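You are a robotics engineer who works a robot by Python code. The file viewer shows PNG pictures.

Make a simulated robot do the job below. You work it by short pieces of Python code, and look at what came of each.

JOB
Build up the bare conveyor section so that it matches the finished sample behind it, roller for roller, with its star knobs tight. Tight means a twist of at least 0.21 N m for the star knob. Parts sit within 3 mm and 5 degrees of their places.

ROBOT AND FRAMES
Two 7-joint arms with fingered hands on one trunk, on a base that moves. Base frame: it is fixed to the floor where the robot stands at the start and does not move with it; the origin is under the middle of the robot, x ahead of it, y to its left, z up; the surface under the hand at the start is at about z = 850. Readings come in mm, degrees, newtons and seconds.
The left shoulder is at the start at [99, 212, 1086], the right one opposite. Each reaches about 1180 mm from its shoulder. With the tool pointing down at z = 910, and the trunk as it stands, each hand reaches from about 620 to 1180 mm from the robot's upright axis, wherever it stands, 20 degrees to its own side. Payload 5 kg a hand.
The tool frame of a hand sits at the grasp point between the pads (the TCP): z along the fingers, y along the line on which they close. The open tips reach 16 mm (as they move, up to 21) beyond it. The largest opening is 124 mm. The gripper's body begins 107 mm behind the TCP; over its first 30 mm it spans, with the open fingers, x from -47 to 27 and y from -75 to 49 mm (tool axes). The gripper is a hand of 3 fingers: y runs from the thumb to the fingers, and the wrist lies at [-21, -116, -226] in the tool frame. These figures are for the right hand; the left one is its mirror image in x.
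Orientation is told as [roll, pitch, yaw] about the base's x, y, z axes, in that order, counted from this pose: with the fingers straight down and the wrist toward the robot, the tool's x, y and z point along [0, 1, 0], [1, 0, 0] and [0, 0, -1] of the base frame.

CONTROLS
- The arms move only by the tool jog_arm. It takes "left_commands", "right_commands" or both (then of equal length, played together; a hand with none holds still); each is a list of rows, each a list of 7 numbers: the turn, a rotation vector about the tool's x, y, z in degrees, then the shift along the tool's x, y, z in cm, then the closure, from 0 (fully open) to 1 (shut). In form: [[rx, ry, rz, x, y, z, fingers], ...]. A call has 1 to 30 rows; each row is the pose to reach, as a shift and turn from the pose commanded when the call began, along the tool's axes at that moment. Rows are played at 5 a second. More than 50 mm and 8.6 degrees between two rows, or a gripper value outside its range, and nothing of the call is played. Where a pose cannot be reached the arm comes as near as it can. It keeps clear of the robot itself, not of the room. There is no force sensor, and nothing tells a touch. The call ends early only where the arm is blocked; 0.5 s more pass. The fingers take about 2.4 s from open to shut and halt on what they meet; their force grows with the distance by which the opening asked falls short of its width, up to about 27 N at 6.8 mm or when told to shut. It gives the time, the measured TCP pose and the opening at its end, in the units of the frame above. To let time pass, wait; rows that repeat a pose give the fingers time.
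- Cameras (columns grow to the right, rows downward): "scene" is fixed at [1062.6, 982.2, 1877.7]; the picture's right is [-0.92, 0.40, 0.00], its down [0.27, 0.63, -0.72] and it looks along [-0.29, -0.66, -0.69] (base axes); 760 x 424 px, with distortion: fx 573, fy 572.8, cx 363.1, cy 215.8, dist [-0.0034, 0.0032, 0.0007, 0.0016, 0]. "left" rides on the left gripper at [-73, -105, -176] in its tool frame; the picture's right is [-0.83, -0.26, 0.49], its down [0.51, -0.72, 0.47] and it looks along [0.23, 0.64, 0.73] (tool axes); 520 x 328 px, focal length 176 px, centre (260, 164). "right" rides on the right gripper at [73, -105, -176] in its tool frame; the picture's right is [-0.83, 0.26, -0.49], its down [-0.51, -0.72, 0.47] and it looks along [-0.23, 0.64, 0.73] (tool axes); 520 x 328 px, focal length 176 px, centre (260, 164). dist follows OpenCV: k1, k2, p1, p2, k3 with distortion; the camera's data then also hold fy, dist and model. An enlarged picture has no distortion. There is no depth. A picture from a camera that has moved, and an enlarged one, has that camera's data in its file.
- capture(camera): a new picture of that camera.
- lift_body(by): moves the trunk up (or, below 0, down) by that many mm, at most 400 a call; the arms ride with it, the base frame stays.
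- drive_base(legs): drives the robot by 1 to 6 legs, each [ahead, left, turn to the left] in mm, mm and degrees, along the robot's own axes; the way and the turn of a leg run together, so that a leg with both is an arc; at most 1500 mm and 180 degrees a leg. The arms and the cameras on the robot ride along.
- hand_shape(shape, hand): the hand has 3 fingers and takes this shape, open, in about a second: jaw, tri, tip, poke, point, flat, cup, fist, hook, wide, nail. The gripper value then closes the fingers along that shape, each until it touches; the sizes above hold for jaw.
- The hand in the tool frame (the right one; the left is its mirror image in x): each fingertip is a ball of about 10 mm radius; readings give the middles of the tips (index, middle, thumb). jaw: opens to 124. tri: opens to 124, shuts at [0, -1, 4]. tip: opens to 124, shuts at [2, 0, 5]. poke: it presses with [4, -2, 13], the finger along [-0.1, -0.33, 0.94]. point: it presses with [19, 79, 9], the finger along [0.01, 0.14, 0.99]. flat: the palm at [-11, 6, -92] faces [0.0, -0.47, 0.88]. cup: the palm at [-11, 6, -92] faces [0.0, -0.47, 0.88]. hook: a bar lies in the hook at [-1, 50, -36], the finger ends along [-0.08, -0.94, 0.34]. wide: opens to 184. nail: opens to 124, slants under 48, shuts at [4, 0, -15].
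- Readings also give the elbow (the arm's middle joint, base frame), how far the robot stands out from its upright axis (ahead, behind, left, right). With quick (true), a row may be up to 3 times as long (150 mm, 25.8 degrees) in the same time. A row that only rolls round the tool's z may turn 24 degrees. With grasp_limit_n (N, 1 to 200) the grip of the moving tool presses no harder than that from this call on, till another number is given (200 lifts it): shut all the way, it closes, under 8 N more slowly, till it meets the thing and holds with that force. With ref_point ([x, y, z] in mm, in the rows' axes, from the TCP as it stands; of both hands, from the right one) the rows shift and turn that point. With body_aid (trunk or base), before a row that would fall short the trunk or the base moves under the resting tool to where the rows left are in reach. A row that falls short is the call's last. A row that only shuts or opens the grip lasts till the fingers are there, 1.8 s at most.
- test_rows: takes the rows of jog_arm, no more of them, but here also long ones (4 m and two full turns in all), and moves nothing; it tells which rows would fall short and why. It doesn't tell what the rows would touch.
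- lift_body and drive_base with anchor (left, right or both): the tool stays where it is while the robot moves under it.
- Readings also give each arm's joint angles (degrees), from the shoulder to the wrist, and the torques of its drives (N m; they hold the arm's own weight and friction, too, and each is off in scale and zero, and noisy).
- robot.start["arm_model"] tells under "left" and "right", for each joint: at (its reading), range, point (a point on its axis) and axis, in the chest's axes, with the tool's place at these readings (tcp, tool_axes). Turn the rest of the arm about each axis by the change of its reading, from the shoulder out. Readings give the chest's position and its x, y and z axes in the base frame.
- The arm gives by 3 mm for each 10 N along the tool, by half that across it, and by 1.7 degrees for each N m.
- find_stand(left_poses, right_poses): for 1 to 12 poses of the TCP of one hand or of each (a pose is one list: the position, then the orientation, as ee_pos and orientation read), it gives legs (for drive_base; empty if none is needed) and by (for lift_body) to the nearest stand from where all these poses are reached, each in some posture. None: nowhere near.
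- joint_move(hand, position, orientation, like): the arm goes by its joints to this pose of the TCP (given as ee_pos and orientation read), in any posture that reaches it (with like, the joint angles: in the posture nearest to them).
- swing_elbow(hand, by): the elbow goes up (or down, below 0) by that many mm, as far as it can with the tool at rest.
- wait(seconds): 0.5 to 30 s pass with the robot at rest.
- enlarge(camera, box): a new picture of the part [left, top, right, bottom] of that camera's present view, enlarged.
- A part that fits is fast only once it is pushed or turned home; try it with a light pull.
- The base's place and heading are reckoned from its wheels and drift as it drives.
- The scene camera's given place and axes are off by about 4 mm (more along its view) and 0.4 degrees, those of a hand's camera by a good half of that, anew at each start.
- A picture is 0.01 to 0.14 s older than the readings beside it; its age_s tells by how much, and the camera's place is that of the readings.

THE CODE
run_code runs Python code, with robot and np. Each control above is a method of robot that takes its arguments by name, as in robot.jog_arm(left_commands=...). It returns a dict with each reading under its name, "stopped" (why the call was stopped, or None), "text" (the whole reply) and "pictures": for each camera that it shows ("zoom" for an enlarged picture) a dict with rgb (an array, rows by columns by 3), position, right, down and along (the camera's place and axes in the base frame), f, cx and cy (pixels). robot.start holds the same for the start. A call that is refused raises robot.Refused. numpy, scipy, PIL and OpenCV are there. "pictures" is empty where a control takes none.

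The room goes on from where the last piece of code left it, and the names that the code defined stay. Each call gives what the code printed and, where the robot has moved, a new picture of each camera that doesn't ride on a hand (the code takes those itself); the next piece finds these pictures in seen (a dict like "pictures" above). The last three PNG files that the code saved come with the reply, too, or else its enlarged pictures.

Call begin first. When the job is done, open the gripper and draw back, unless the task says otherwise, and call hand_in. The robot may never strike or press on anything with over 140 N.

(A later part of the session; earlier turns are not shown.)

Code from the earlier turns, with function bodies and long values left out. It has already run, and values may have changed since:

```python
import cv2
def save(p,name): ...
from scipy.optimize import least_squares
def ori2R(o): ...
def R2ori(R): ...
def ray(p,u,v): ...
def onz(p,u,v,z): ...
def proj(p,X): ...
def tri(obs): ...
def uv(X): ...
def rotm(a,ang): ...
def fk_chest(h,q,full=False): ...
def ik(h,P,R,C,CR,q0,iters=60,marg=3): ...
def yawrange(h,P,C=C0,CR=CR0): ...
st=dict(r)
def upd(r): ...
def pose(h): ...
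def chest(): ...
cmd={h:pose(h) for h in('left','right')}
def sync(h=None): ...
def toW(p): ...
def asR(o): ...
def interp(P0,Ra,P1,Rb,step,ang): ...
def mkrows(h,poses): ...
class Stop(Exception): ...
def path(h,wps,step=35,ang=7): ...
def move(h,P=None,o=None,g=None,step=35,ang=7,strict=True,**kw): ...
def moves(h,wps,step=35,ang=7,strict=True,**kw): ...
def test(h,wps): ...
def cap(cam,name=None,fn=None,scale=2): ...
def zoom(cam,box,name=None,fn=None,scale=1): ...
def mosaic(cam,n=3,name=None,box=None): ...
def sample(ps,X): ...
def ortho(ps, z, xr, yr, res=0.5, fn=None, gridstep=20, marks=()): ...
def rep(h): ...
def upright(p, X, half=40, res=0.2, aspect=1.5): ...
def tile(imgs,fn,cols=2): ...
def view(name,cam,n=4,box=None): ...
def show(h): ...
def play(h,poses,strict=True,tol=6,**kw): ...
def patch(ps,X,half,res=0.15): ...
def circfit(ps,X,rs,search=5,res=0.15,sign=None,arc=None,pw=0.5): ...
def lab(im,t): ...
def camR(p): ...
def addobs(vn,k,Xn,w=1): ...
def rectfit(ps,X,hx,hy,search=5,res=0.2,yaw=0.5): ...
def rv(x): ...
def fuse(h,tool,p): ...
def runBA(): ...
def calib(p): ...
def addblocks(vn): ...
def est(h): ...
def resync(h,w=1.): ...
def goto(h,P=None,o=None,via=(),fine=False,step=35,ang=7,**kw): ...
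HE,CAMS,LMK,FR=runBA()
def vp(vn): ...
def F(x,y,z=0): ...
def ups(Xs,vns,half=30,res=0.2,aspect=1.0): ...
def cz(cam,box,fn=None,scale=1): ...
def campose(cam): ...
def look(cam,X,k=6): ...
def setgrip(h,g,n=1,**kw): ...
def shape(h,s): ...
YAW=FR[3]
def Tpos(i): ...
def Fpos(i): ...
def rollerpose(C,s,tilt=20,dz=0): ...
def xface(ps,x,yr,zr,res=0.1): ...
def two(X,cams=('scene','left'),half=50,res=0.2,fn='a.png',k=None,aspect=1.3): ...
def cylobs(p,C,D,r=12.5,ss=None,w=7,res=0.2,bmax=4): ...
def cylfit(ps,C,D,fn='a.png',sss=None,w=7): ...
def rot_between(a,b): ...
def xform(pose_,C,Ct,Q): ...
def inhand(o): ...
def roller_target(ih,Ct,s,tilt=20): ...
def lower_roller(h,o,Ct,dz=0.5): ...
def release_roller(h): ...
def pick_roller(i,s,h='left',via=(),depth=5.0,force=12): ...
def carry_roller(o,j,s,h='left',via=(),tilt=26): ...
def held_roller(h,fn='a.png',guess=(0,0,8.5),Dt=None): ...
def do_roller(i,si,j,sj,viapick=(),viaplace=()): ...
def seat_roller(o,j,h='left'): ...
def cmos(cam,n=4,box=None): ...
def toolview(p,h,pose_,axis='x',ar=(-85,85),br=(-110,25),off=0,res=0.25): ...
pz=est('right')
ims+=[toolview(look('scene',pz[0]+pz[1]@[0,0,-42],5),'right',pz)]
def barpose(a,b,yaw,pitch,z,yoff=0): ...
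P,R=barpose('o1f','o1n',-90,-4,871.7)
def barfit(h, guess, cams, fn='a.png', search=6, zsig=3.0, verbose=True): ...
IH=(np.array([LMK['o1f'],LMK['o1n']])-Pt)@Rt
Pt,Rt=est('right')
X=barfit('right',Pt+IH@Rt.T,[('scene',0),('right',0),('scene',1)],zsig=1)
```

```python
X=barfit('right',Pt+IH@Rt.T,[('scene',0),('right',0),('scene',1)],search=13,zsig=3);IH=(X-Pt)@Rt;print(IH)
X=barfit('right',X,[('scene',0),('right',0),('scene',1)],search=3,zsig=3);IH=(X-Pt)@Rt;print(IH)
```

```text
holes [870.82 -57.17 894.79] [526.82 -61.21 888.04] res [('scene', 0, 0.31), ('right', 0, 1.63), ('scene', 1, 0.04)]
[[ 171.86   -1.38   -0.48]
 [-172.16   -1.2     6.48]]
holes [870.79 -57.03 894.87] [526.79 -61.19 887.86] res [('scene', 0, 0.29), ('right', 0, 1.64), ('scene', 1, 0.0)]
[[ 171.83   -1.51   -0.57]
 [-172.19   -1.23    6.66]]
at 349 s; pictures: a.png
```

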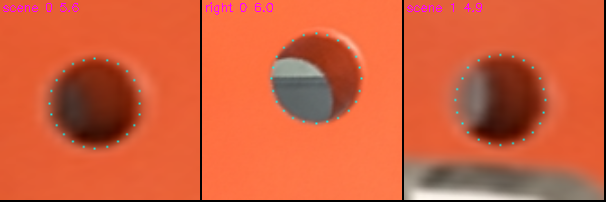

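```python
def stud(sx,sy,z=30): return F(sx*96,sy*172,z)
def bar_target(IH,T,Rnom):
    # tool pose that puts in-hand holes IH on targets T
    d=Rnom@(IH[0]-IH[1]);d/=np.linalg.norm(d);e=T[0]-T[1];e/=np.linalg.norm(e)
    R=rot_between(d,e)@Rnom;return T.mean(0)-R@IH.mean(0),R
T=np.array([stud(1,1,60),stud(1,-1,60)])
P,R=bar_target(IH,T,ori2R([0,-4,YAW]));P0=cmd['right'][0]
goto('left',[600,560,1040],[0,20,0])
goto('right',P,R,via=[([P0[0],P0[1],1000],None),([690,100,1010],[0,-4,-20]),([P[0],P[1],1010],R)],fine=True,step=25,ang=5);show('right')
Pt,Rt=est('right');X=barfit('right',Pt+IH@Rt.T,[('scene',0),('right',0),('left',0),('scene',1),('left',1)],search=13,zsig=3);IH=(X-Pt)@Rt;print(IH);print(X-T)
```

```text
right P [716.73 189.97 981.4 ] ori [-1.  -3.7  0.5] gap 22.3 q [146.2, 32.5, -106.6, 99.9, -113.0, 67.7, -106.3] elbow [ 361.73 -205.95 1245.  ] t 356.8
no view left 1
holes [714.98 364.07 978.77] [717.66  19.98 979.2 ] res [('scene', 0, 0.19), ('right', 0, 1.05), ('left', 0, 0.09), ('scene', 1, 0.0)]
[[ 174.28   -1.03    0.27]
 [-169.77   -1.04    6.  ]]
[[ 0.88  1.05 -1.22]
 [-0.47  0.94 -0.79]]
at 357 s; pictures: scene, a.png
```

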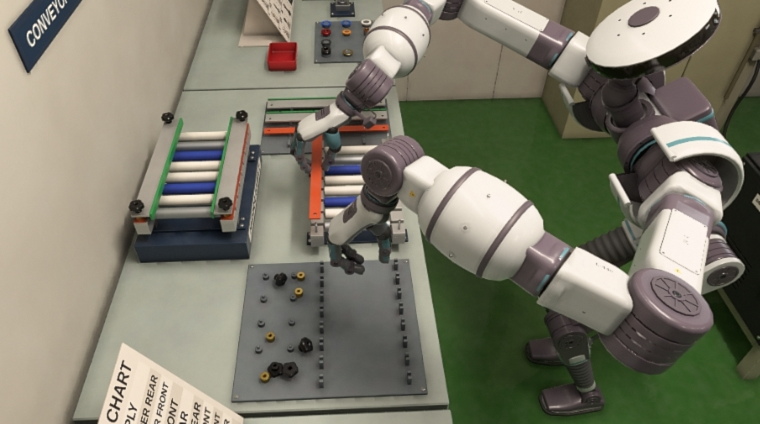

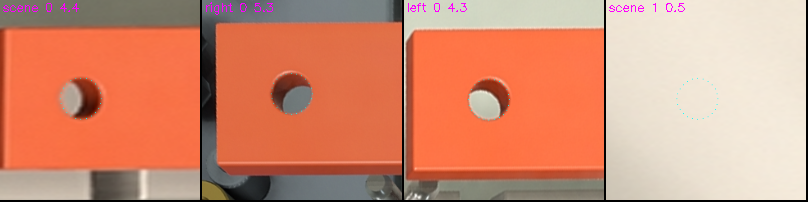

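```python
ps=[look('scene',X[0]*t+X[1]*(1-t),6) for t in(0.1,0.5,0.9)]
pr=cmos('right',4,(60,60,420,328));pl=cmos('left',4,(260,0,520,200))
tile([ortho(p,979,(685,745),(-10,390),0.3,marks=[(x[0],x[1],3.75) for x in X]) for p in(ps,pr,pl)],'a.png',1)
cap('left',fn='b.png');cap('right',fn='c.png');
```

```text
at 357 s; pictures: a.png, b.png, c.png
```

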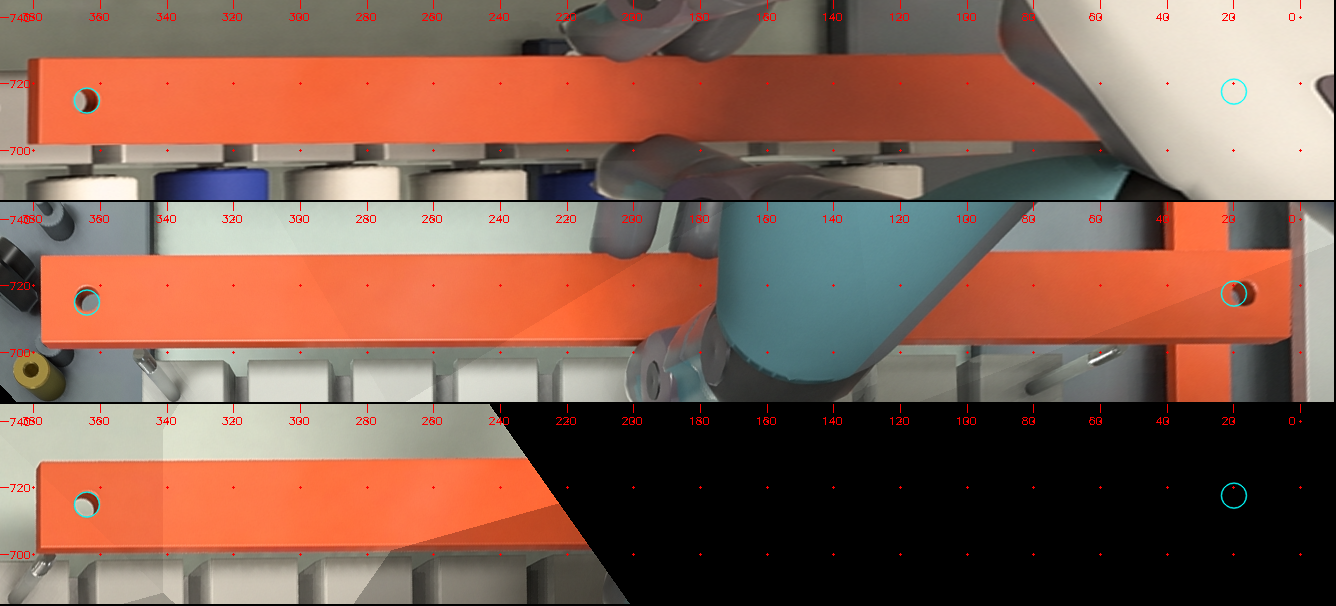

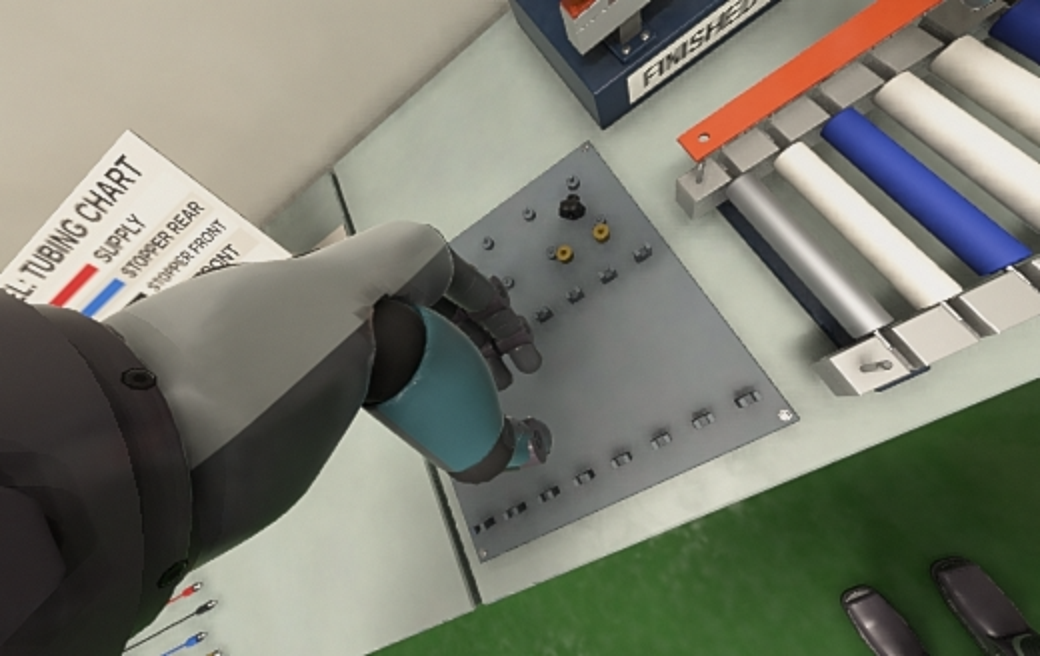

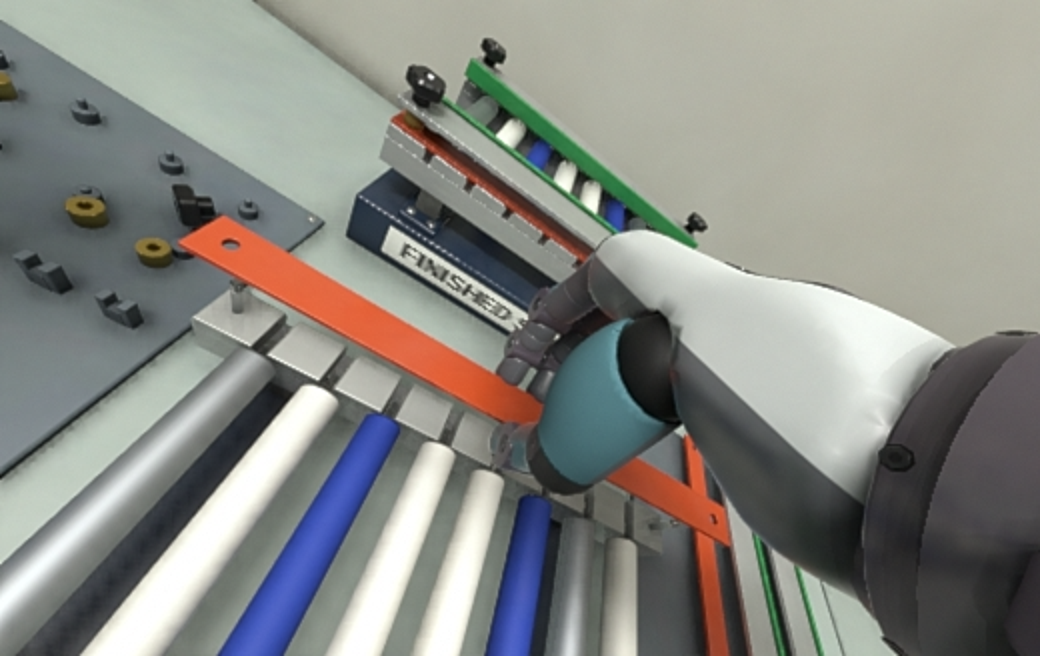

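```python
ims=[];STUD={}
for sx in(1,-1):
  for sy in(1,-1):
    X0=stud(sx,sy,29.5);obs=[]
    for vn in CAMS:
        if vn=='S':continue
        ps=vp(vn);d=X0-ps[0]['position']
        if -d[2]/np.linalg.norm(d)<0.58:continue
        o=circfit(ps,X0,[1.8],1.6,0.06)
        if o is None or o[1]<1.5:continue
        ims.append(lab(cv2.resize(o[2],(100,100)),'%s %.1f'%(vn,o[1])));d=o[0]-ps[0]['position'];obs.append((ps[0]['position'],d/np.linalg.norm(d)))
    s=least_squares(lambda x:np.concatenate([np.cross(x-o,d) for o,d in obs]),X0,loss='soft_l1',f_scale=0.15)
    STUD[sx,sy]=s.x;print(sx,sy,s.x,s.x-stud(sx,sy,0),len(obs),np.median(np.abs(s.fun)))
tile(ims,'a.png',10)
```

```text
1 1 [714.88 362.9  949.59] [ 0.77 -0.11 29.6 ] 10 0.11165411723948804
1 -1 [719.22  19.47 948.82] [ 1.09  0.43 28.82] 8 0.35286753822029304
-1 1 [521.   360.71 949.25] [-1.13 -0.06 29.26] 8 0.09567090891272123
-1 -1 [525.13  16.61 948.74] [-1.01 -0.18 28.74] 6 0.15131559189036492
at 357 s; pictures: a.png
```

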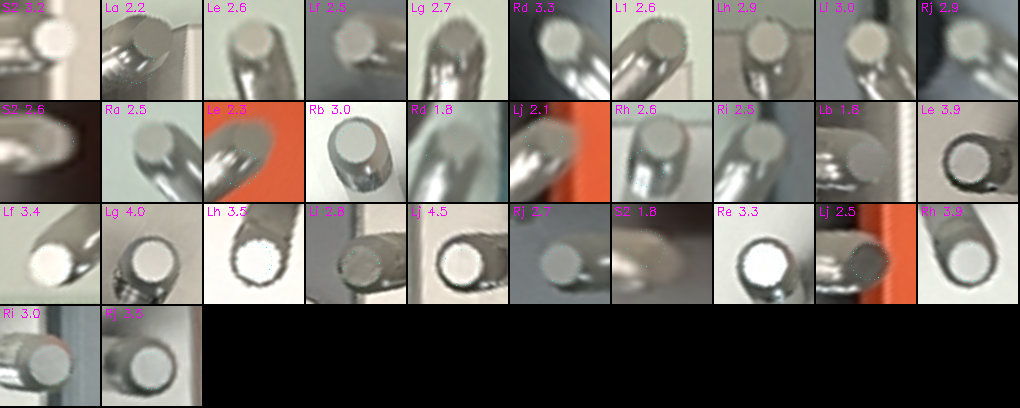

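```python
def stud(sx,sy,z=29.3): return F(sx*97,sy*172,z)
MARK={k:('rect',v) for k,v in LMK.items() if k[0]=='B'}
for sx in(1,-1):
    for sy in(1,-1): MARK['S%s%s'%('f' if sx>0 else 'n','l' if sy>0 else 'r')]=([2.05],stud(sx,sy))
for k in('sp1','sp2','sp3','sp4'): MARK[k]=([8.8,3.8],LMK[k])
for k in('o2f','o2n','g1f','g1n','g2f','g2n'): MARK[k]=([3.75],LMK[k])
for k in('ts1','ts2'): MARK[k]=([4.7],LMK[k])
LOC={}
_calib=calib
def calib(p):
    q=_calib(p);c=p['cam']
    if c in LOC and LOC[c][0]==st['clock']:
        _,dP,dR=LOC[c];o=q['position'];R=dR@camR(q);P,Rt=q['toolf']
        q.update(position=o+dP,right=R[:,0],down=R[:,1],along=R[:,2],toolf=(o+dP+dR@(P-o),dR@Rt))
    return q
def est(h): return calib(cap(h))['toolf']
def localize(cam,names,fn=None,verbose=True):
    LOC.pop(cam,None);obs=[];ims=[];cp=campose(cam)
    for k in names:
        kind,X=MARK[k];u,v=proj(cp,X)
        if not(8<u<512 and 8<v<320) or (X-cp['position'])@cp['along']<0:continue
        p=look(cam,X,4 if kind=='rect' else 6)
        o=rectfit(p,X,15,16,3,yaw=YAW) if kind=='rect' else circfit(p,X,kind,2.6 if kind[0]<3 else 3,0.08 if kind[0]<3 else 0.15)
        if o is None or o[1]<(3.5 if kind=='rect' else 2.0):continue
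        d=o[0]-p['position'];obs.append((k,X,d/np.linalg.norm(d)));ims.append(lab(cv2.resize(o[2],(120,120),interpolation=cv2.INTER_AREA),'%s %.1f'%(k,o[1])));o0=p['position']
    if not obs: print('no marks');return
    def res(x,raw=False):
        r=np.array([np.cross(X-o0-x[:3],rv(x[3:])@d) for k,X,d in obs])
        if raw:return np.linalg.norm(r,axis=1)
        r=r/0.22;n=np.linalg.norm(r,axis=1,keepdims=True)+1e-9;r=r/n*np.sqrt(np.log1p(n*n/2)*2)
        return np.r_[r.ravel(),x[:3]/0.6,x[3:]/0.08]
    x=least_squares(res,np.zeros(6)).x;LOC[cam]=(st['clock'],x[:3],rv(x[3:]))
    if verbose:print('loc',cam,x,{o[0]:round(float(e),2) for o,e in zip(obs,res(x,True))})
    if fn:tile(ims,fn,min(8,len(ims)))
localize('right',['Sfl','Sfr','sp1','sp2','sp3','ts2','Bn1','Bn3','Bn4','Snl','Snr','Bn-1','Bn-3'],'b.png')
localize('left',['Sfl','Snl','sp1','sp2','ts1','ts2','Bn4','Bn3'],'c.png')
Pt,Rt=est('right');T=np.array([stud(1,1,60),stud(1,-1,60)])
X=barfit('right',X,[('scene',0),('right',0),('left',0),('right',1)],search=6,zsig=5);IH=(X-Pt)@Rt;print(IH);print(X-T)
```

```text
loc right [-0.81  0.29 -0.03 -0.01  0.03  0.08] {'Sfl': 0.46, 'Sfr': 2.09, 'sp1': 0.07, 'sp2': 0.06, 'ts2': 0.85}
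loc left [-0.33  0.31  0.15  0.03 -0.   -0.03] {'Sfl': 1.27, 'Snl': 0.41, 'sp1': 0.03, 'sp2': 0.01, 'ts1': 0.09, 'ts2': 0.05, 'Bn4': 0.38, 'Bn3': 0.25}
holes [714.83 364.31 978.87] [715.7   20.21 980.91] res [('scene', 0, 0.01), ('right', 0, 0.18), ('left', 0, 0.15), ('right', 1, 0.01)]
[[ 174.08   -0.13    0.14]
 [-169.99   -2.31    4.15]]
[[-0.28  1.28 -1.13]
 [-3.43  1.16  0.92]]
at 357 s; pictures: b.png, c.png, a.png
```

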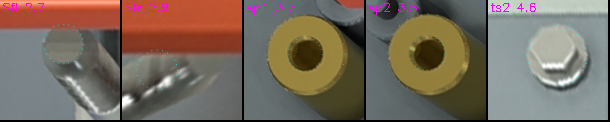

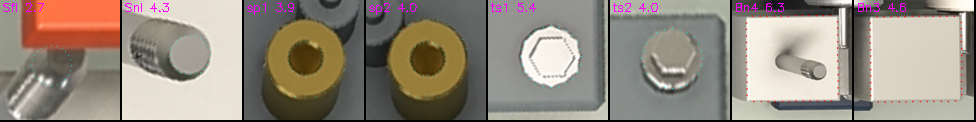

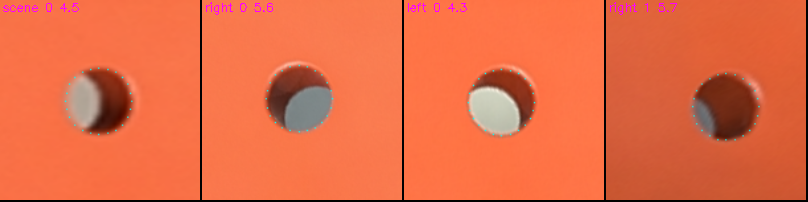

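```python
def bar_step(h,X,T,step=6):
    d=X[0]-X[1];e=T[0]-T[1];Q=rot_between(d/np.linalg.norm(d),e/np.linalg.norm(e))
    P,R=xform(cmd[h],X.mean(0),T.mean(0),Q);move(h,P,R,step=step)
def Tst(sx,z): return np.array([stud(sx,1,z),stud(sx,-1,z)])
bar_step('right',X,Tst(1,37))
def meas_far(z):
    localize('right',['sp1','sp2','sp3','ts2','Bn1','Bn0','Bn-1','Bn-2'],None)
    localize('left',['Snl','sp1','sp2','ts1','ts2','Bn4','Bn3'],None)
    X=barfit('right',Tst(1,z),[('scene',0),('right',0),('left',0),('right',1)],search=6,zsig=5);print(X-Tst(1,z),st['right_finger_gap']);return X
X=meas_far(37)
```

```text
loc right [-0.22  0.1   0.12  0.03  0.04 -0.01] {'sp1': 0.05, 'sp2': 0.18, 'ts2': 0.34}
loc left [-0.07  0.17 -0.1   0.02 -0.01 -0.04] {'Snl': 0.39, 'sp1': 0.05, 'sp2': 0.25, 'ts1': 0.09, 'ts2': 0.05, 'Bn4': 0.38, 'Bn3': 0.21}
holes [716.86 363.79 957.63] [720.69  19.71 958.3 ] res [('scene', 0, 0.01), ('right', 0, 0.21), ('left', 0, 0.15), ('right', 1, 0.01)]
[[1.75 0.76 0.63]
 [1.56 0.66 1.3 ]] 22.3
at 358 s; pictures: scene, a.png
```

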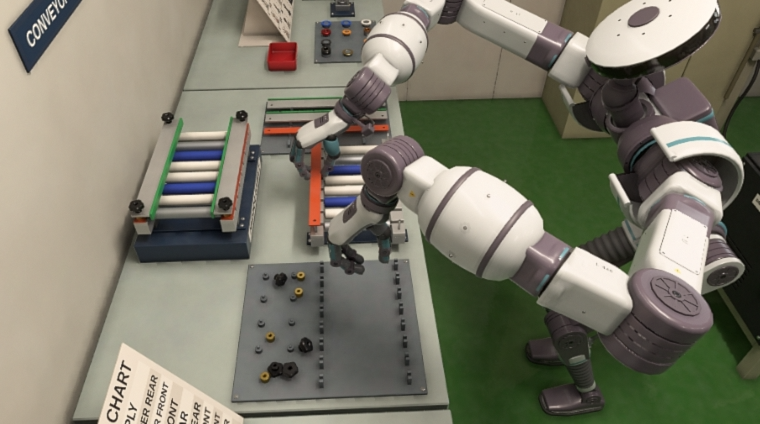

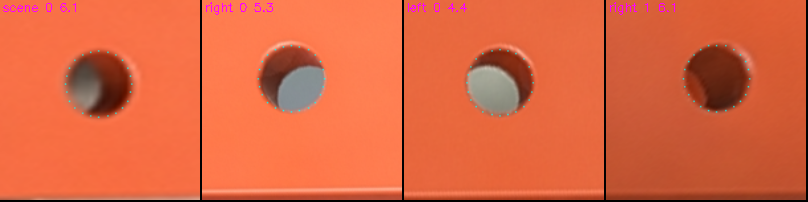

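```python
bar_step('right',X,Tst(1,35))
X=meas_far(35)
```

```text
loc right [ 0.31  0.13  0.4   0.05 -0.01 -0.04] {'sp1': 0.14, 'sp2': 0.21, 'ts2': 0.31}
loc left [-0.09  0.28  0.02  0.03 -0.01 -0.03] {'Snl': 0.35, 'sp1': 0.13, 'sp2': 0.04, 'ts1': 0.11, 'ts2': 0.02, 'Bn4': 0.45, 'Bn3': 0.17}
holes [716.09 362.58 954.64] [719.92  18.5  954.84] res [('scene', 0, 0.0), ('right', 0, 0.13), ('left', 0, 0.14), ('right', 1, 0.0)]
[[ 0.98 -0.45 -0.35]
 [ 0.8  -0.55 -0.15]] 22.3
at 359 s; pictures: scene, a.png
```

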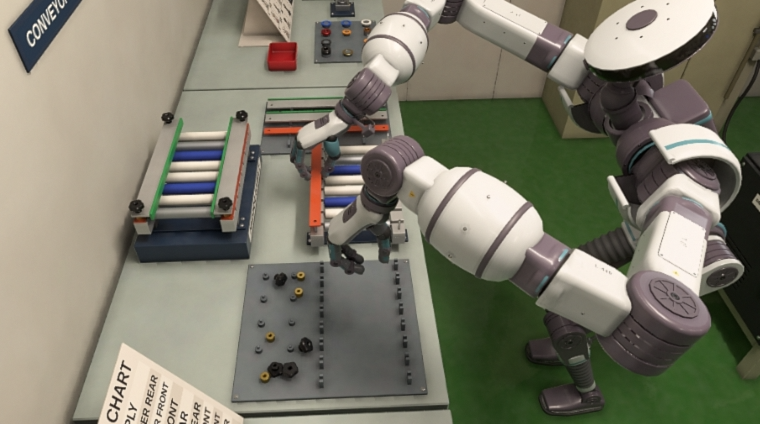

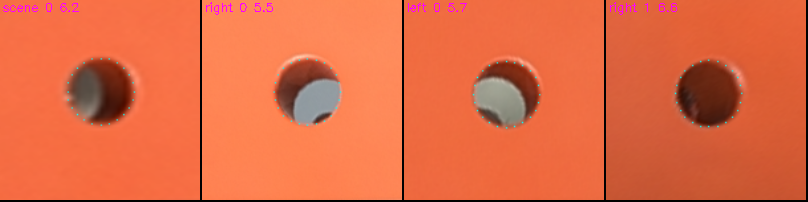

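```python
P,R=cmd['right'];P=P+[-0.8,0.4,0]
moves('right',[(P+[0,0,-1],R),(P+[0,0,-9],R)],step=2)
def ends_view(sx,z,cams=(('scene',1),('right',1),('right',-1)),fn='a.png',half=22):
    tile([lab(upright(look(c,stud(sx,sy,z)),stud(sx,sy,z),half,0.15,1.2),c) for c,sy in cams],fn,len(cams))
ends_view(1,22);show('right')
```

```text
right P [714.65 188.96 947.3 ] ori [-0.6 -3.9  1.4] gap 22.2 q [145.3, 33.0, -108.3, 100.9, -115.0, 65.2, -105.0] elbow [ 364.34 -206.87 1230.5 ] t 360.2
at 360 s; pictures: scene, a.png
```

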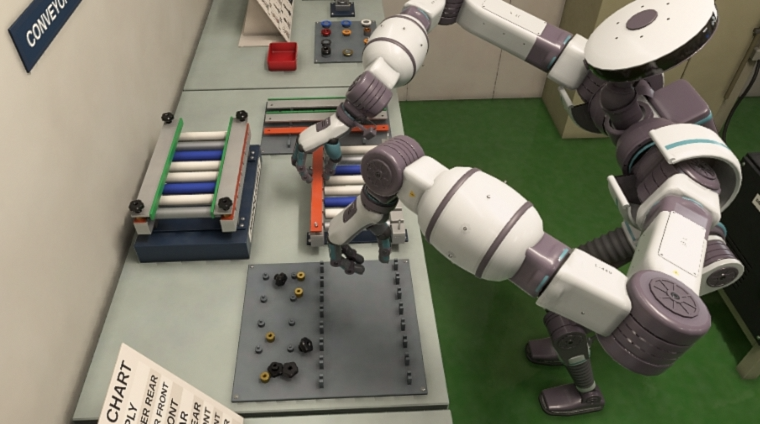

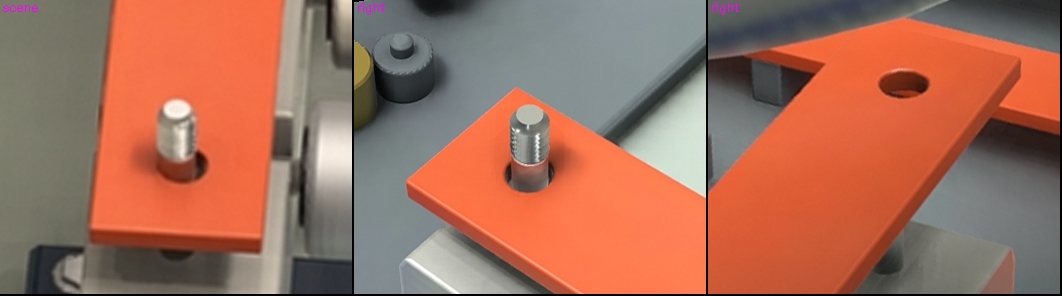

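```python
localize('right',['sp1','sp2','ts2','Sfl'],None)
p=look('right',stud(1,-1,33.3));o=circfit(p,stud(1,-1,33.3),[3.75],7,0.15,sign=1);print(o[0]-stud(1,-1,33.3))
p2=look('right',stud(1,-1,5))
a=ortho([p,p2],920,(700,740),(0,60),0.1,gridstep=10,marks=[(*stud(1,-1)[:2],2.9)])
b=ortho([p,p2],953.3,(700,740),(0,60),0.1,gridstep=10,marks=[(*stud(1,-1)[:2],3.75)])
ps=[look('scene',stud(1,y,25),6) for y in(-.7,0,.8)]
c=ortho(ps,945,(685,745),(-10,390),0.33,marks=[(*stud(1,y)[:2],3.75) for y in (1,-1)])
tile([np.hstack([a,b]),c],'a.png',1)
```

```text
loc right [ 0.1  -0.06  0.09  0.05 -0.01 -0.05] {'sp1': 0.25, 'sp2': 0.27, 'ts2': 0.17, 'Sfl': 0.23}
[-2.98 -0.59  0.  ]
at 360 s; pictures: a.png
```

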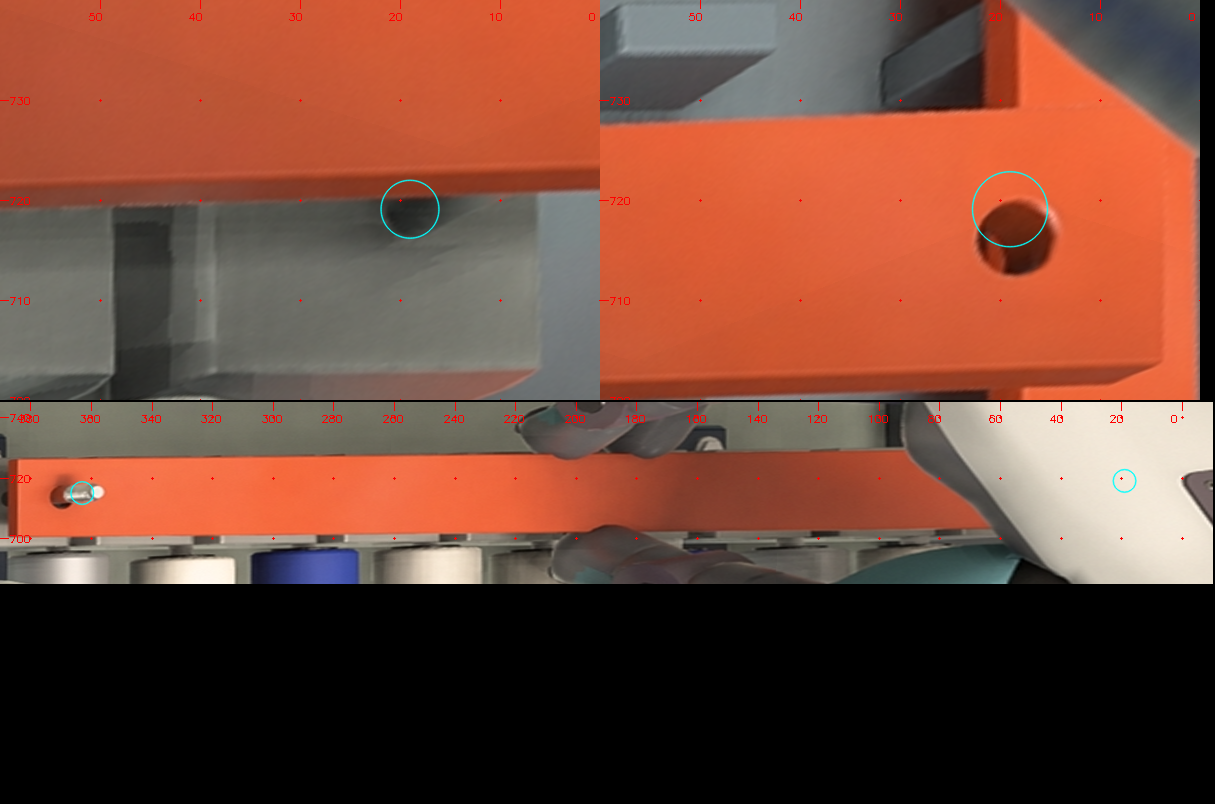

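```python
P,R=xform(cmd['right'],stud(1,1),stud(1,1)+[0.3,0,0],rv([0,0,0.42]))
move('right',P,R)
def right_end(sx,h='right',z=33.3,marks=('sp1','sp2','ts2','Sfl')):
    localize(h,marks,None)
    p=look(h,stud(sx,-1,z));o=circfit(p,stud(sx,-1,z),[3.75],7,0.15,sign=1);print('hole-stud',o[0]-stud(sx,-1,z),o[1])
right_end(1);ends_view(1,22);show('right')
```

```text
loc right [-0.13 -0.08  0.22  0.05 -0.01 -0.04] {'sp1': 0.16, 'sp2': 0.23, 'ts2': 0.15, 'Sfl': 0.29}
hole-stud [-1.9   1.58  0.  ] 7.1209254
right P [716.81 189.47 946.2 ] ori [-0.6 -3.9  1.4] gap 22.2 q [145.3, 33.0, -108.3, 100.7, -115.0, 65.1, -105.1] elbow [ 363.35 -211.   1229.8 ] t 360.7
at 361 s; pictures: scene, a.png
```

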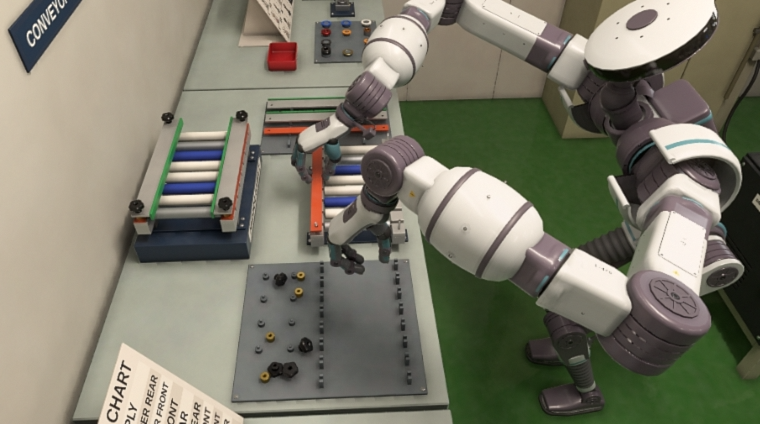

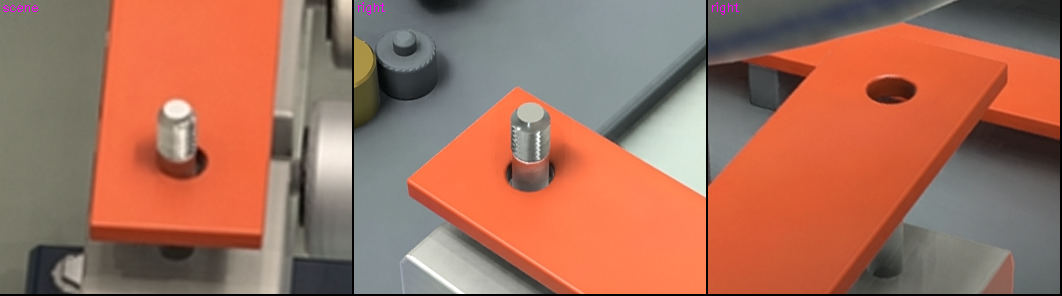

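```python
c=stud(1,1,17)
P,R=xform(cmd['right'],c,c+[0.3,0,0],rv([1.3,0,0.1]))
move('right',P,R,step=1.5)
ends_view(1,22);show('right')
```

```text
right P [718.36 190.17 942.7 ] ori [ 0.7 -3.8  1.6] gap 22.2 q [144.6, 33.5, -108.1, 100.7, -115.3, 63.9, -105.1] elbow [ 361.95 -210.15 1226.7 ] t 361.6
at 362 s; pictures: scene, a.png
```

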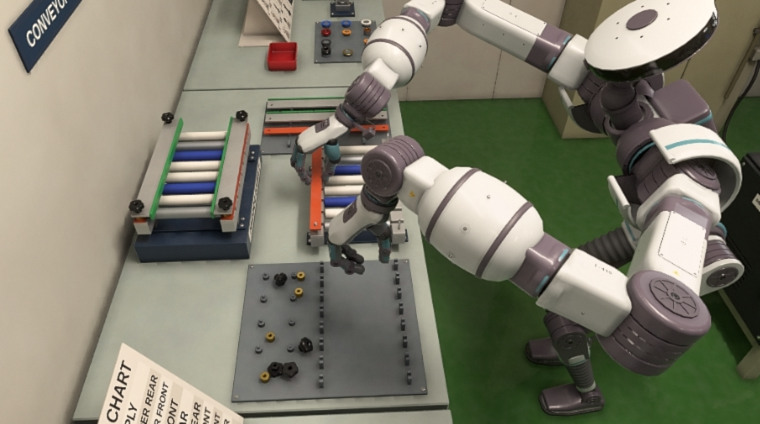

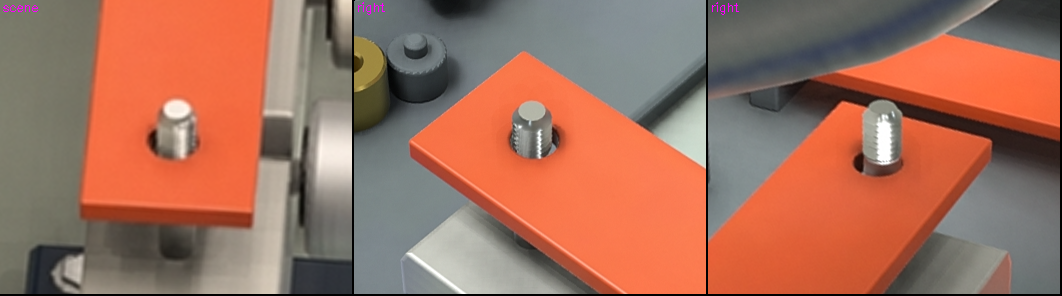

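```python
P,R=cmd['right'];move('right',P+[-0.6,0,-10],rv([-0.6,0,0])@R,step=3);show('right')
setgrip('right',0.7,2);P,R=cmd['right']
move('right',P+[0,0,30],R,step=10)
ends_view(1,12)
move('right',P+[0,0,90],R)
```

```text
right P [718.2  189.47 931.4 ] ori [ 0.1 -3.9  1.6] gap 22.2 q [144.1, 33.3, -108.5, 101.0, -116.2, 64.0, -104.5] elbow [ 366.85 -210.62 1221.5 ] t 362.8
at 366 s; pictures: scene, a.png
```

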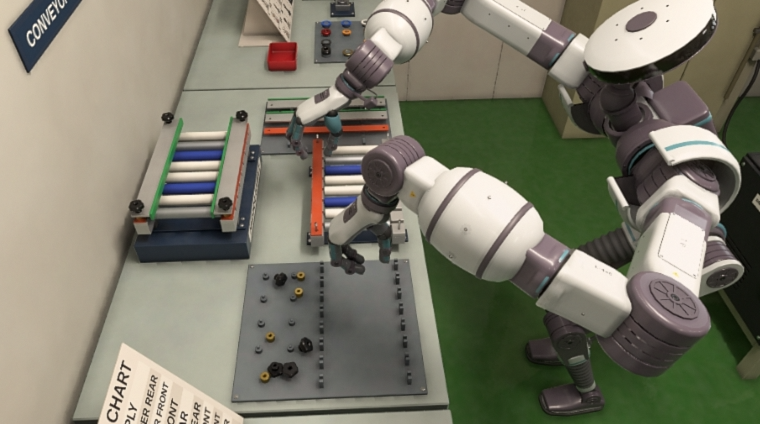

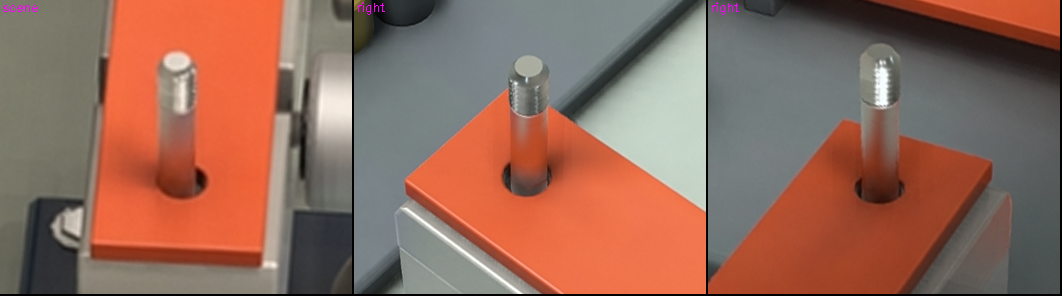

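```python
resync('right')
P,R=barpose('o2f','o2n',-270,0,871.7)
test('right',[([690,0,1020],[0,0,-90]),([690,-114,1020],[0,0,-180]),(P+[0,0,130],R),(P,R),(P+[0,0,130],R),([560,150,1010],[0,0,-180]),([523,189,932],[0,0,-180])])
P2,R2=barpose('o2f','o2n',-90,-8,871.7)
test('right',[([690,0,1020],[0,0,-90]),(P2,R2),([560,150,1010],[0,0,0]),([523,189,932],[0,0,0])])
test('right',[([690,0,1020],[0,0,-90]),([716,190,1020],[0,0,-180]),([716,190,945],[0,0,-180])])
```

```text
right hand would fall short: row 2, 3, 4, 5, 6, 7 (row 2: joint 7 at its end (1 is at the shoulder); short by 63.0 mm and 148.0 degrees; another posture of the arm reaches the last pose; with body_aid the robot looks for a place from which the rows are in reach)
right fingertips at the last pose, as now bent (base frame): [[527.0, -13.0, 927.0], [535.0, 11.0, 927.0], [585.0, -21.0, 929.0]]
every row is in reach
right fingertips at the last pose, as now bent (base frame): [[588.0, -9.0, 927.0], [580.0, -32.0, 927.0], [530.0, -1.0, 929.0]]
right hand would fall short: row 2, 3 (row 2: joint 7 at its end (1 is at the shoulder); short by 98.0 mm and 139.0 degrees; another posture of the arm reaches the last pose; with body_aid the robot looks for a place from which the rows are in reach)
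right fingertips at the last pose, as now bent (base frame): [[707.0, -81.0, 940.0], [715.0, -57.0, 940.0], [765.0, -89.0, 942.0]]
at 366 s; pictures: scene
```

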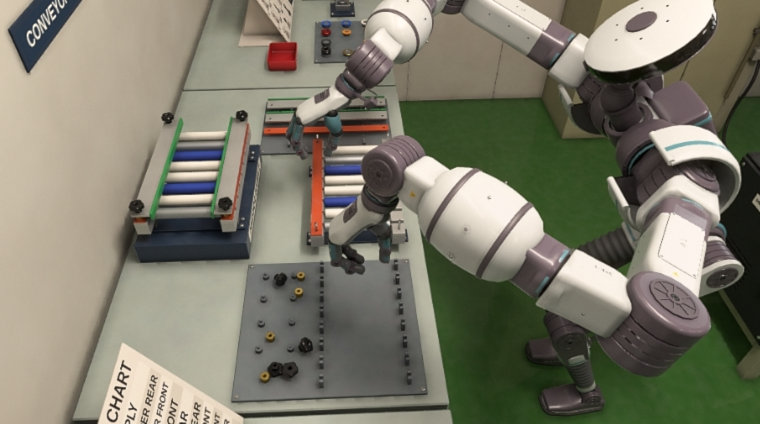

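```python
goto('right',[690,-60,1020],[0,0,-100]);show('right')
test('right',[([690,-114,1020],[0,0,-180]),(P+[0,0,130],R),(P,R),(P+[0,0,130],R),([560,150,1010],[0,0,-180]),([523,189,932],[0,0,-180])])
test('right',[([716,190,1020],[0,0,-180]),([716,190,945],[0,0,-180])])
```

```text
right P [ 690.65  -59.66 1019.6 ] ori [   0.1    0.4 -100. ] gap 37.6 q [153.2, 33.4, -116.4, 82.1, -89.2, 112.4, -41.2] elbow [ 342.21 -212.58 1281.  ] t 369.5
every row is in reach
right fingertips at the last pose, as now bent (base frame): [[527.0, -13.0, 927.0], [535.0, 11.0, 927.0], [585.0, -21.0, 929.0]]
right hand would fall short: row 1 (row 1: joint 3, 6 at its end (1 is at the shoulder); short by 60.0 mm and 19.0 degrees; another posture of the arm reaches the last pose; with body_aid the robot looks for a place from which the rows are in reach)
right fingertips at the last pose, as now bent (base frame): [[707.0, -81.0, 940.0], [715.0, -57.0, 940.0], [765.0, -89.0, 942.0]]
at 369 s; pictures: scene
```

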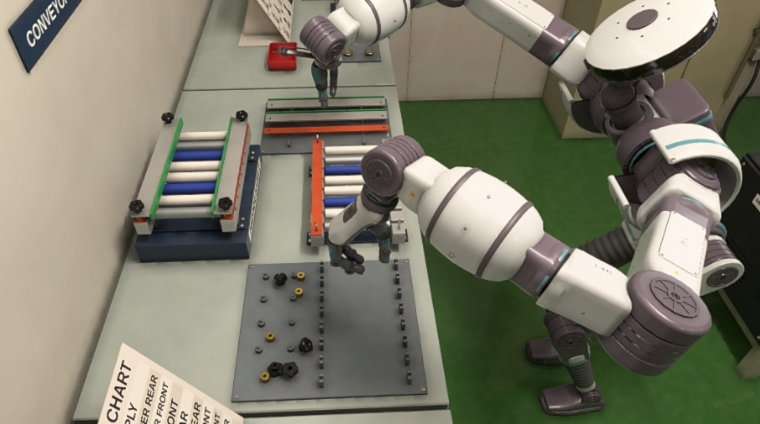

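```python
P,R=barpose('o2f','o2n',-270,0,871.5)
goto('right',P+[0,0,25],R,via=[([680,-114,990],[0,0,-180],0.75),(P+[0,0,100],R)],fine=True);show('right')
move('right',P+[0,0,5],R,step=8);resync('right',0.6);move('right',P,R);print(est('right')[0]-P,st['right_finger_gap'])
two(P,('scene','right'),half=50,res=0.2)
```

```text
right P [ 697.02 -114.2   901.6 ] ori [ 0.5 -0.3 90.9] gap 31.9 q [144.2, 48.9, -118.8, 69.2, -35.9, 73.9, 96.9] elbow [ 293.26 -320.28 1184.1 ] t 376.5
[-0.   -0.91  0.6 ] 31.9
at 378 s; pictures: scene, a.png
```

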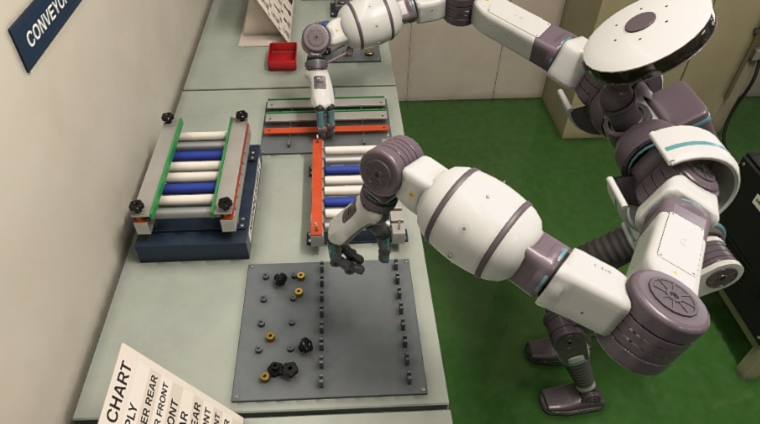

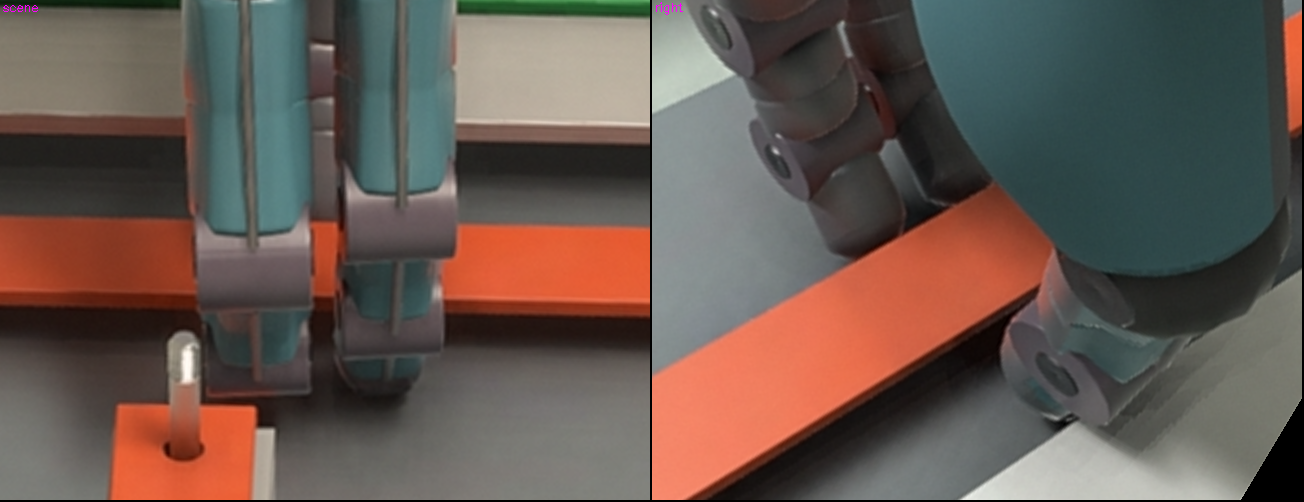

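```python
for k in('o2f','o2n'): MARK.pop(k)
move('right',P+[0,0.7,-0.5],R)
setgrip('right',1,1,grasp_limit_n=20);setgrip('right',1,2);print(st['right_finger_gap'],st['right_fingertips'])
Pt,Rt=est('right');IH=(np.array([LMK['o2f'],LMK['o2n']])-Pt)@Rt;print(IH)
move('right',P+[0,0,25],R,step=6);print(st['right_finger_gap'])
Pt,Rt=est('right');X=barfit('right',Pt+IH@Rt.T,[('scene',0),('right',0),('scene',1),('right',1)],search=12);IH=(X-Pt)@Rt;print(IH)
```

```text
24.1 [[13.5, 20.5, 4.2], [-13.0, 19.8, 3.4], [1.0, -21.6, 3.0]]
[[-171.19    0.46    2.89]
 [ 173.04    0.71    2.9 ]]
24.1
holes [ 870.39 -115.9   901.57] [ 526.33 -115.23  900.2 ] res [('scene', 0, 0.15), ('right', 0, 0.42), ('scene', 1, 0.26), ('right', 1, 0.97)]
[[-171.58   -2.44    1.52]
 [ 172.45    2.99    1.87]]
at 382 s; pictures: scene, a.png
```

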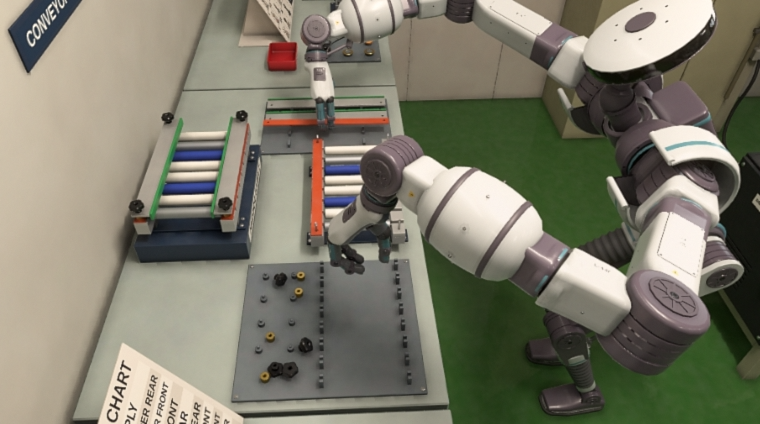

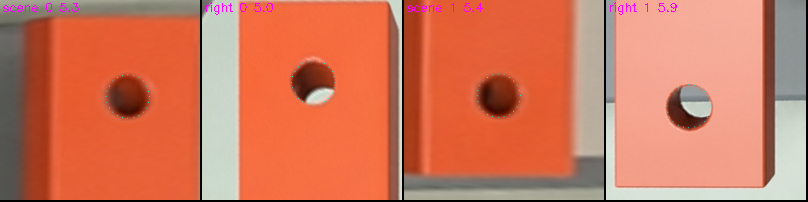

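```python
T=Tst(-1,55)
P,R=bar_target(IH,T,ori2R([0,0,-180+YAW]));P0=cmd['right'][0]
goto('right',P,R,via=[([P0[0],P0[1],990],None),([640,0,995],[0,0,-230]),([560,150,995],R),([P[0],P[1],995],R)],fine=True,step=25,ang=5);show('right')
def meas_near(z,g=None,search=6):
    localize('right',['ts1','Bn4','Bn3','Bn2','Bn-2','Bn-3','Bn-4','Sfl','Sfr','Snl','Snr','g1n','g2n'] if z>45 else ['ts1','Sfl','Sfr','g1n','g2n'],'b.png')
    localize('left',['Sfl','sp1','sp2','ts1','ts2'],None)
    X=barfit('right',Tst(-1,z) if g is None else g,[('right',0),('left',0),('right',1)],search=search,zsig=5);print(X-Tst(-1,z),st['right_finger_gap']);return X
Pt,Rt=est('right');X=meas_near(55,Pt+IH@Rt.T,12)
cap('right',fn='c.png');
```

```text
right P [523.  189.3 976.1] ori [   0.1    0.2 -178.2] gap 23.6 q [146.3, 25.0, -106.6, 88.7, -39.7, 102.7, 59.8] elbow [ 390.74 -148.97 1243.2 ] t 388.8
loc right [-0.36  0.55 -0.17  0.06  0.01  0.02] {'Bn4': 1.59, 'Bn3': 0.64, 'Bn-2': 0.03, 'Bn-3': 0.08, 'Bn-4': 0.17, 'Snl': 1.21, 'Snr': 0.47}
loc left [ 0.01 -0.21  0.47 -0.04 -0.03 -0.04] {'Sfl': 0.12, 'sp1': 0.12, 'sp2': 0.34, 'ts1': 0.18, 'ts2': 0.06}
holes [520.11 360.6  971.94] [526.41  16.63 979.41] res [('right', 0, 0.62), ('left', 0, 0.63), ('right', 1, 0.03)]
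[[-1.01 -0.16 -3.05]
 [ 1.27 -0.15  4.41]] 23.6
at 389 s; pictures: scene, b.png, a.png, c.png
```

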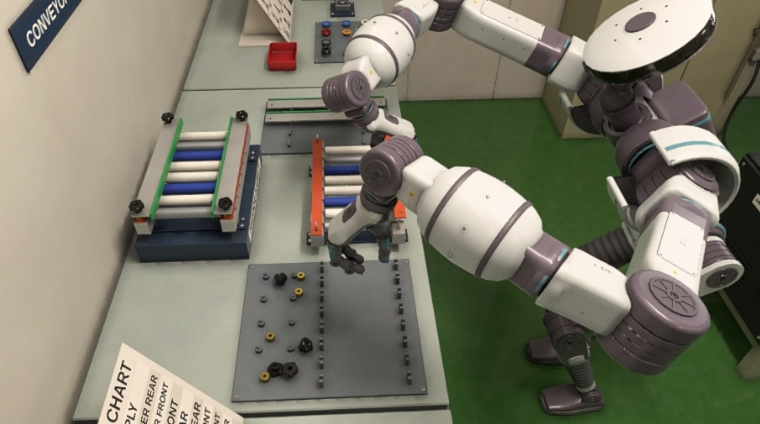

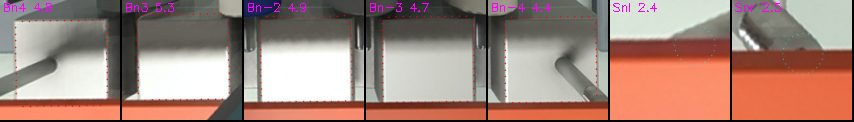

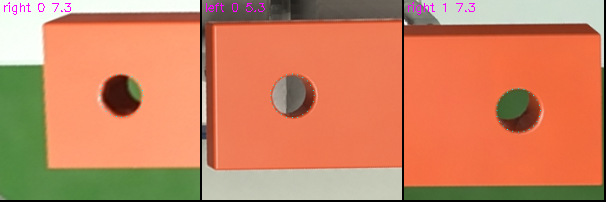

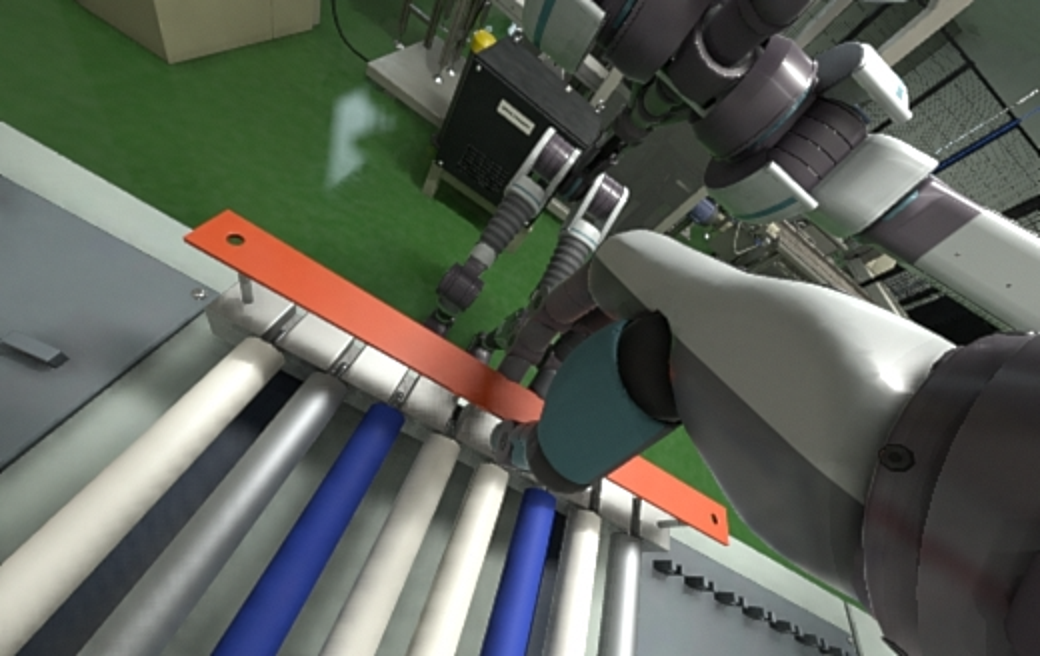

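```python
def newmark(name,X0,rs,vns,search=7):
    X=np.array(X0,float)
    for it in range(2):
        obs=[];ims=[]
        for vn in vns:
            ps=vp(vn);o=circfit(ps,X,rs,search if it==0 else 2,0.12)
            if o is None or o[1]<2.5:continue
            ims.append(lab(cv2.resize(o[2],(120,120)),'%s %.1f'%(vn,o[1])));d=o[0]-ps[0]['position'];obs.append((ps[0]['position'],d/np.linalg.norm(d)))
        s=least_squares(lambda x:np.r_[np.concatenate([np.cross(x-o,d) for o,d in obs]),(x[2]-X0[2])*0.3],X,loss='soft_l1',f_scale=0.2);X=s.x
    print(name,X,np.abs(s.fun).max());MARK[name]=(rs,X);return ims
ims=newmark('rs1',[510,-37,859.5],[4.7],['Ra','Rd','Re','Rh','Ri'])
ims+=newmark('rs2',[513,-290,859.5],[4.7],['Ra','Rc','Rb'])
ims+=newmark('rs3',[880,-35,859.5],[4.7],['Ra','Rb','Le','Lg','Lj'])
tile(ims,'c.png',8)
bar_step('right',X,Tst(-1,39))
def meas_near(z,g=None,search=6):
    localize('right',['ts1','rs1'],'b.png')
    localize('left',['Sfl','sp1','sp2','ts1','ts2'],None)
    X=barfit('right',Tst(-1,z) if g is None else g,[('right',0),('left',0),('right',1)],search=search,zsig=5);print(X-Tst(-1,z),st['right_finger_gap']);return X
X=meas_near(39,search=8)
```

```text
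rs1 [511.77 -35.55 858.75] 0.22634836064094088
rs2 [ 514.97 -292.51  859.5 ] 9.188738658849616e-11
rs3 [883.77 -30.78 859.45] 0.3595862707670108
loc right [ 0.01  0.63 -0.35  0.07 -0.01 -0.02] {'rs1': 0.11}
loc left [-0.11  0.04  0.67  0.   -0.05 -0.05] {'Sfl': 0.09, 'sp1': 0.12, 'sp2': 0.18, 'ts1': 0.18, 'ts2': 0.13}
holes [521.81 361.42 957.45] [525.85  17.35 959.19] res [('right', 0, 0.19), ('left', 0, 0.19), ('right', 1, 0.01)]
[[ 0.69  0.66 -1.55]
 [ 0.71  0.57  0.2 ]] 23.6
at 390 s; pictures: scene, c.png, b.png, a.png
```

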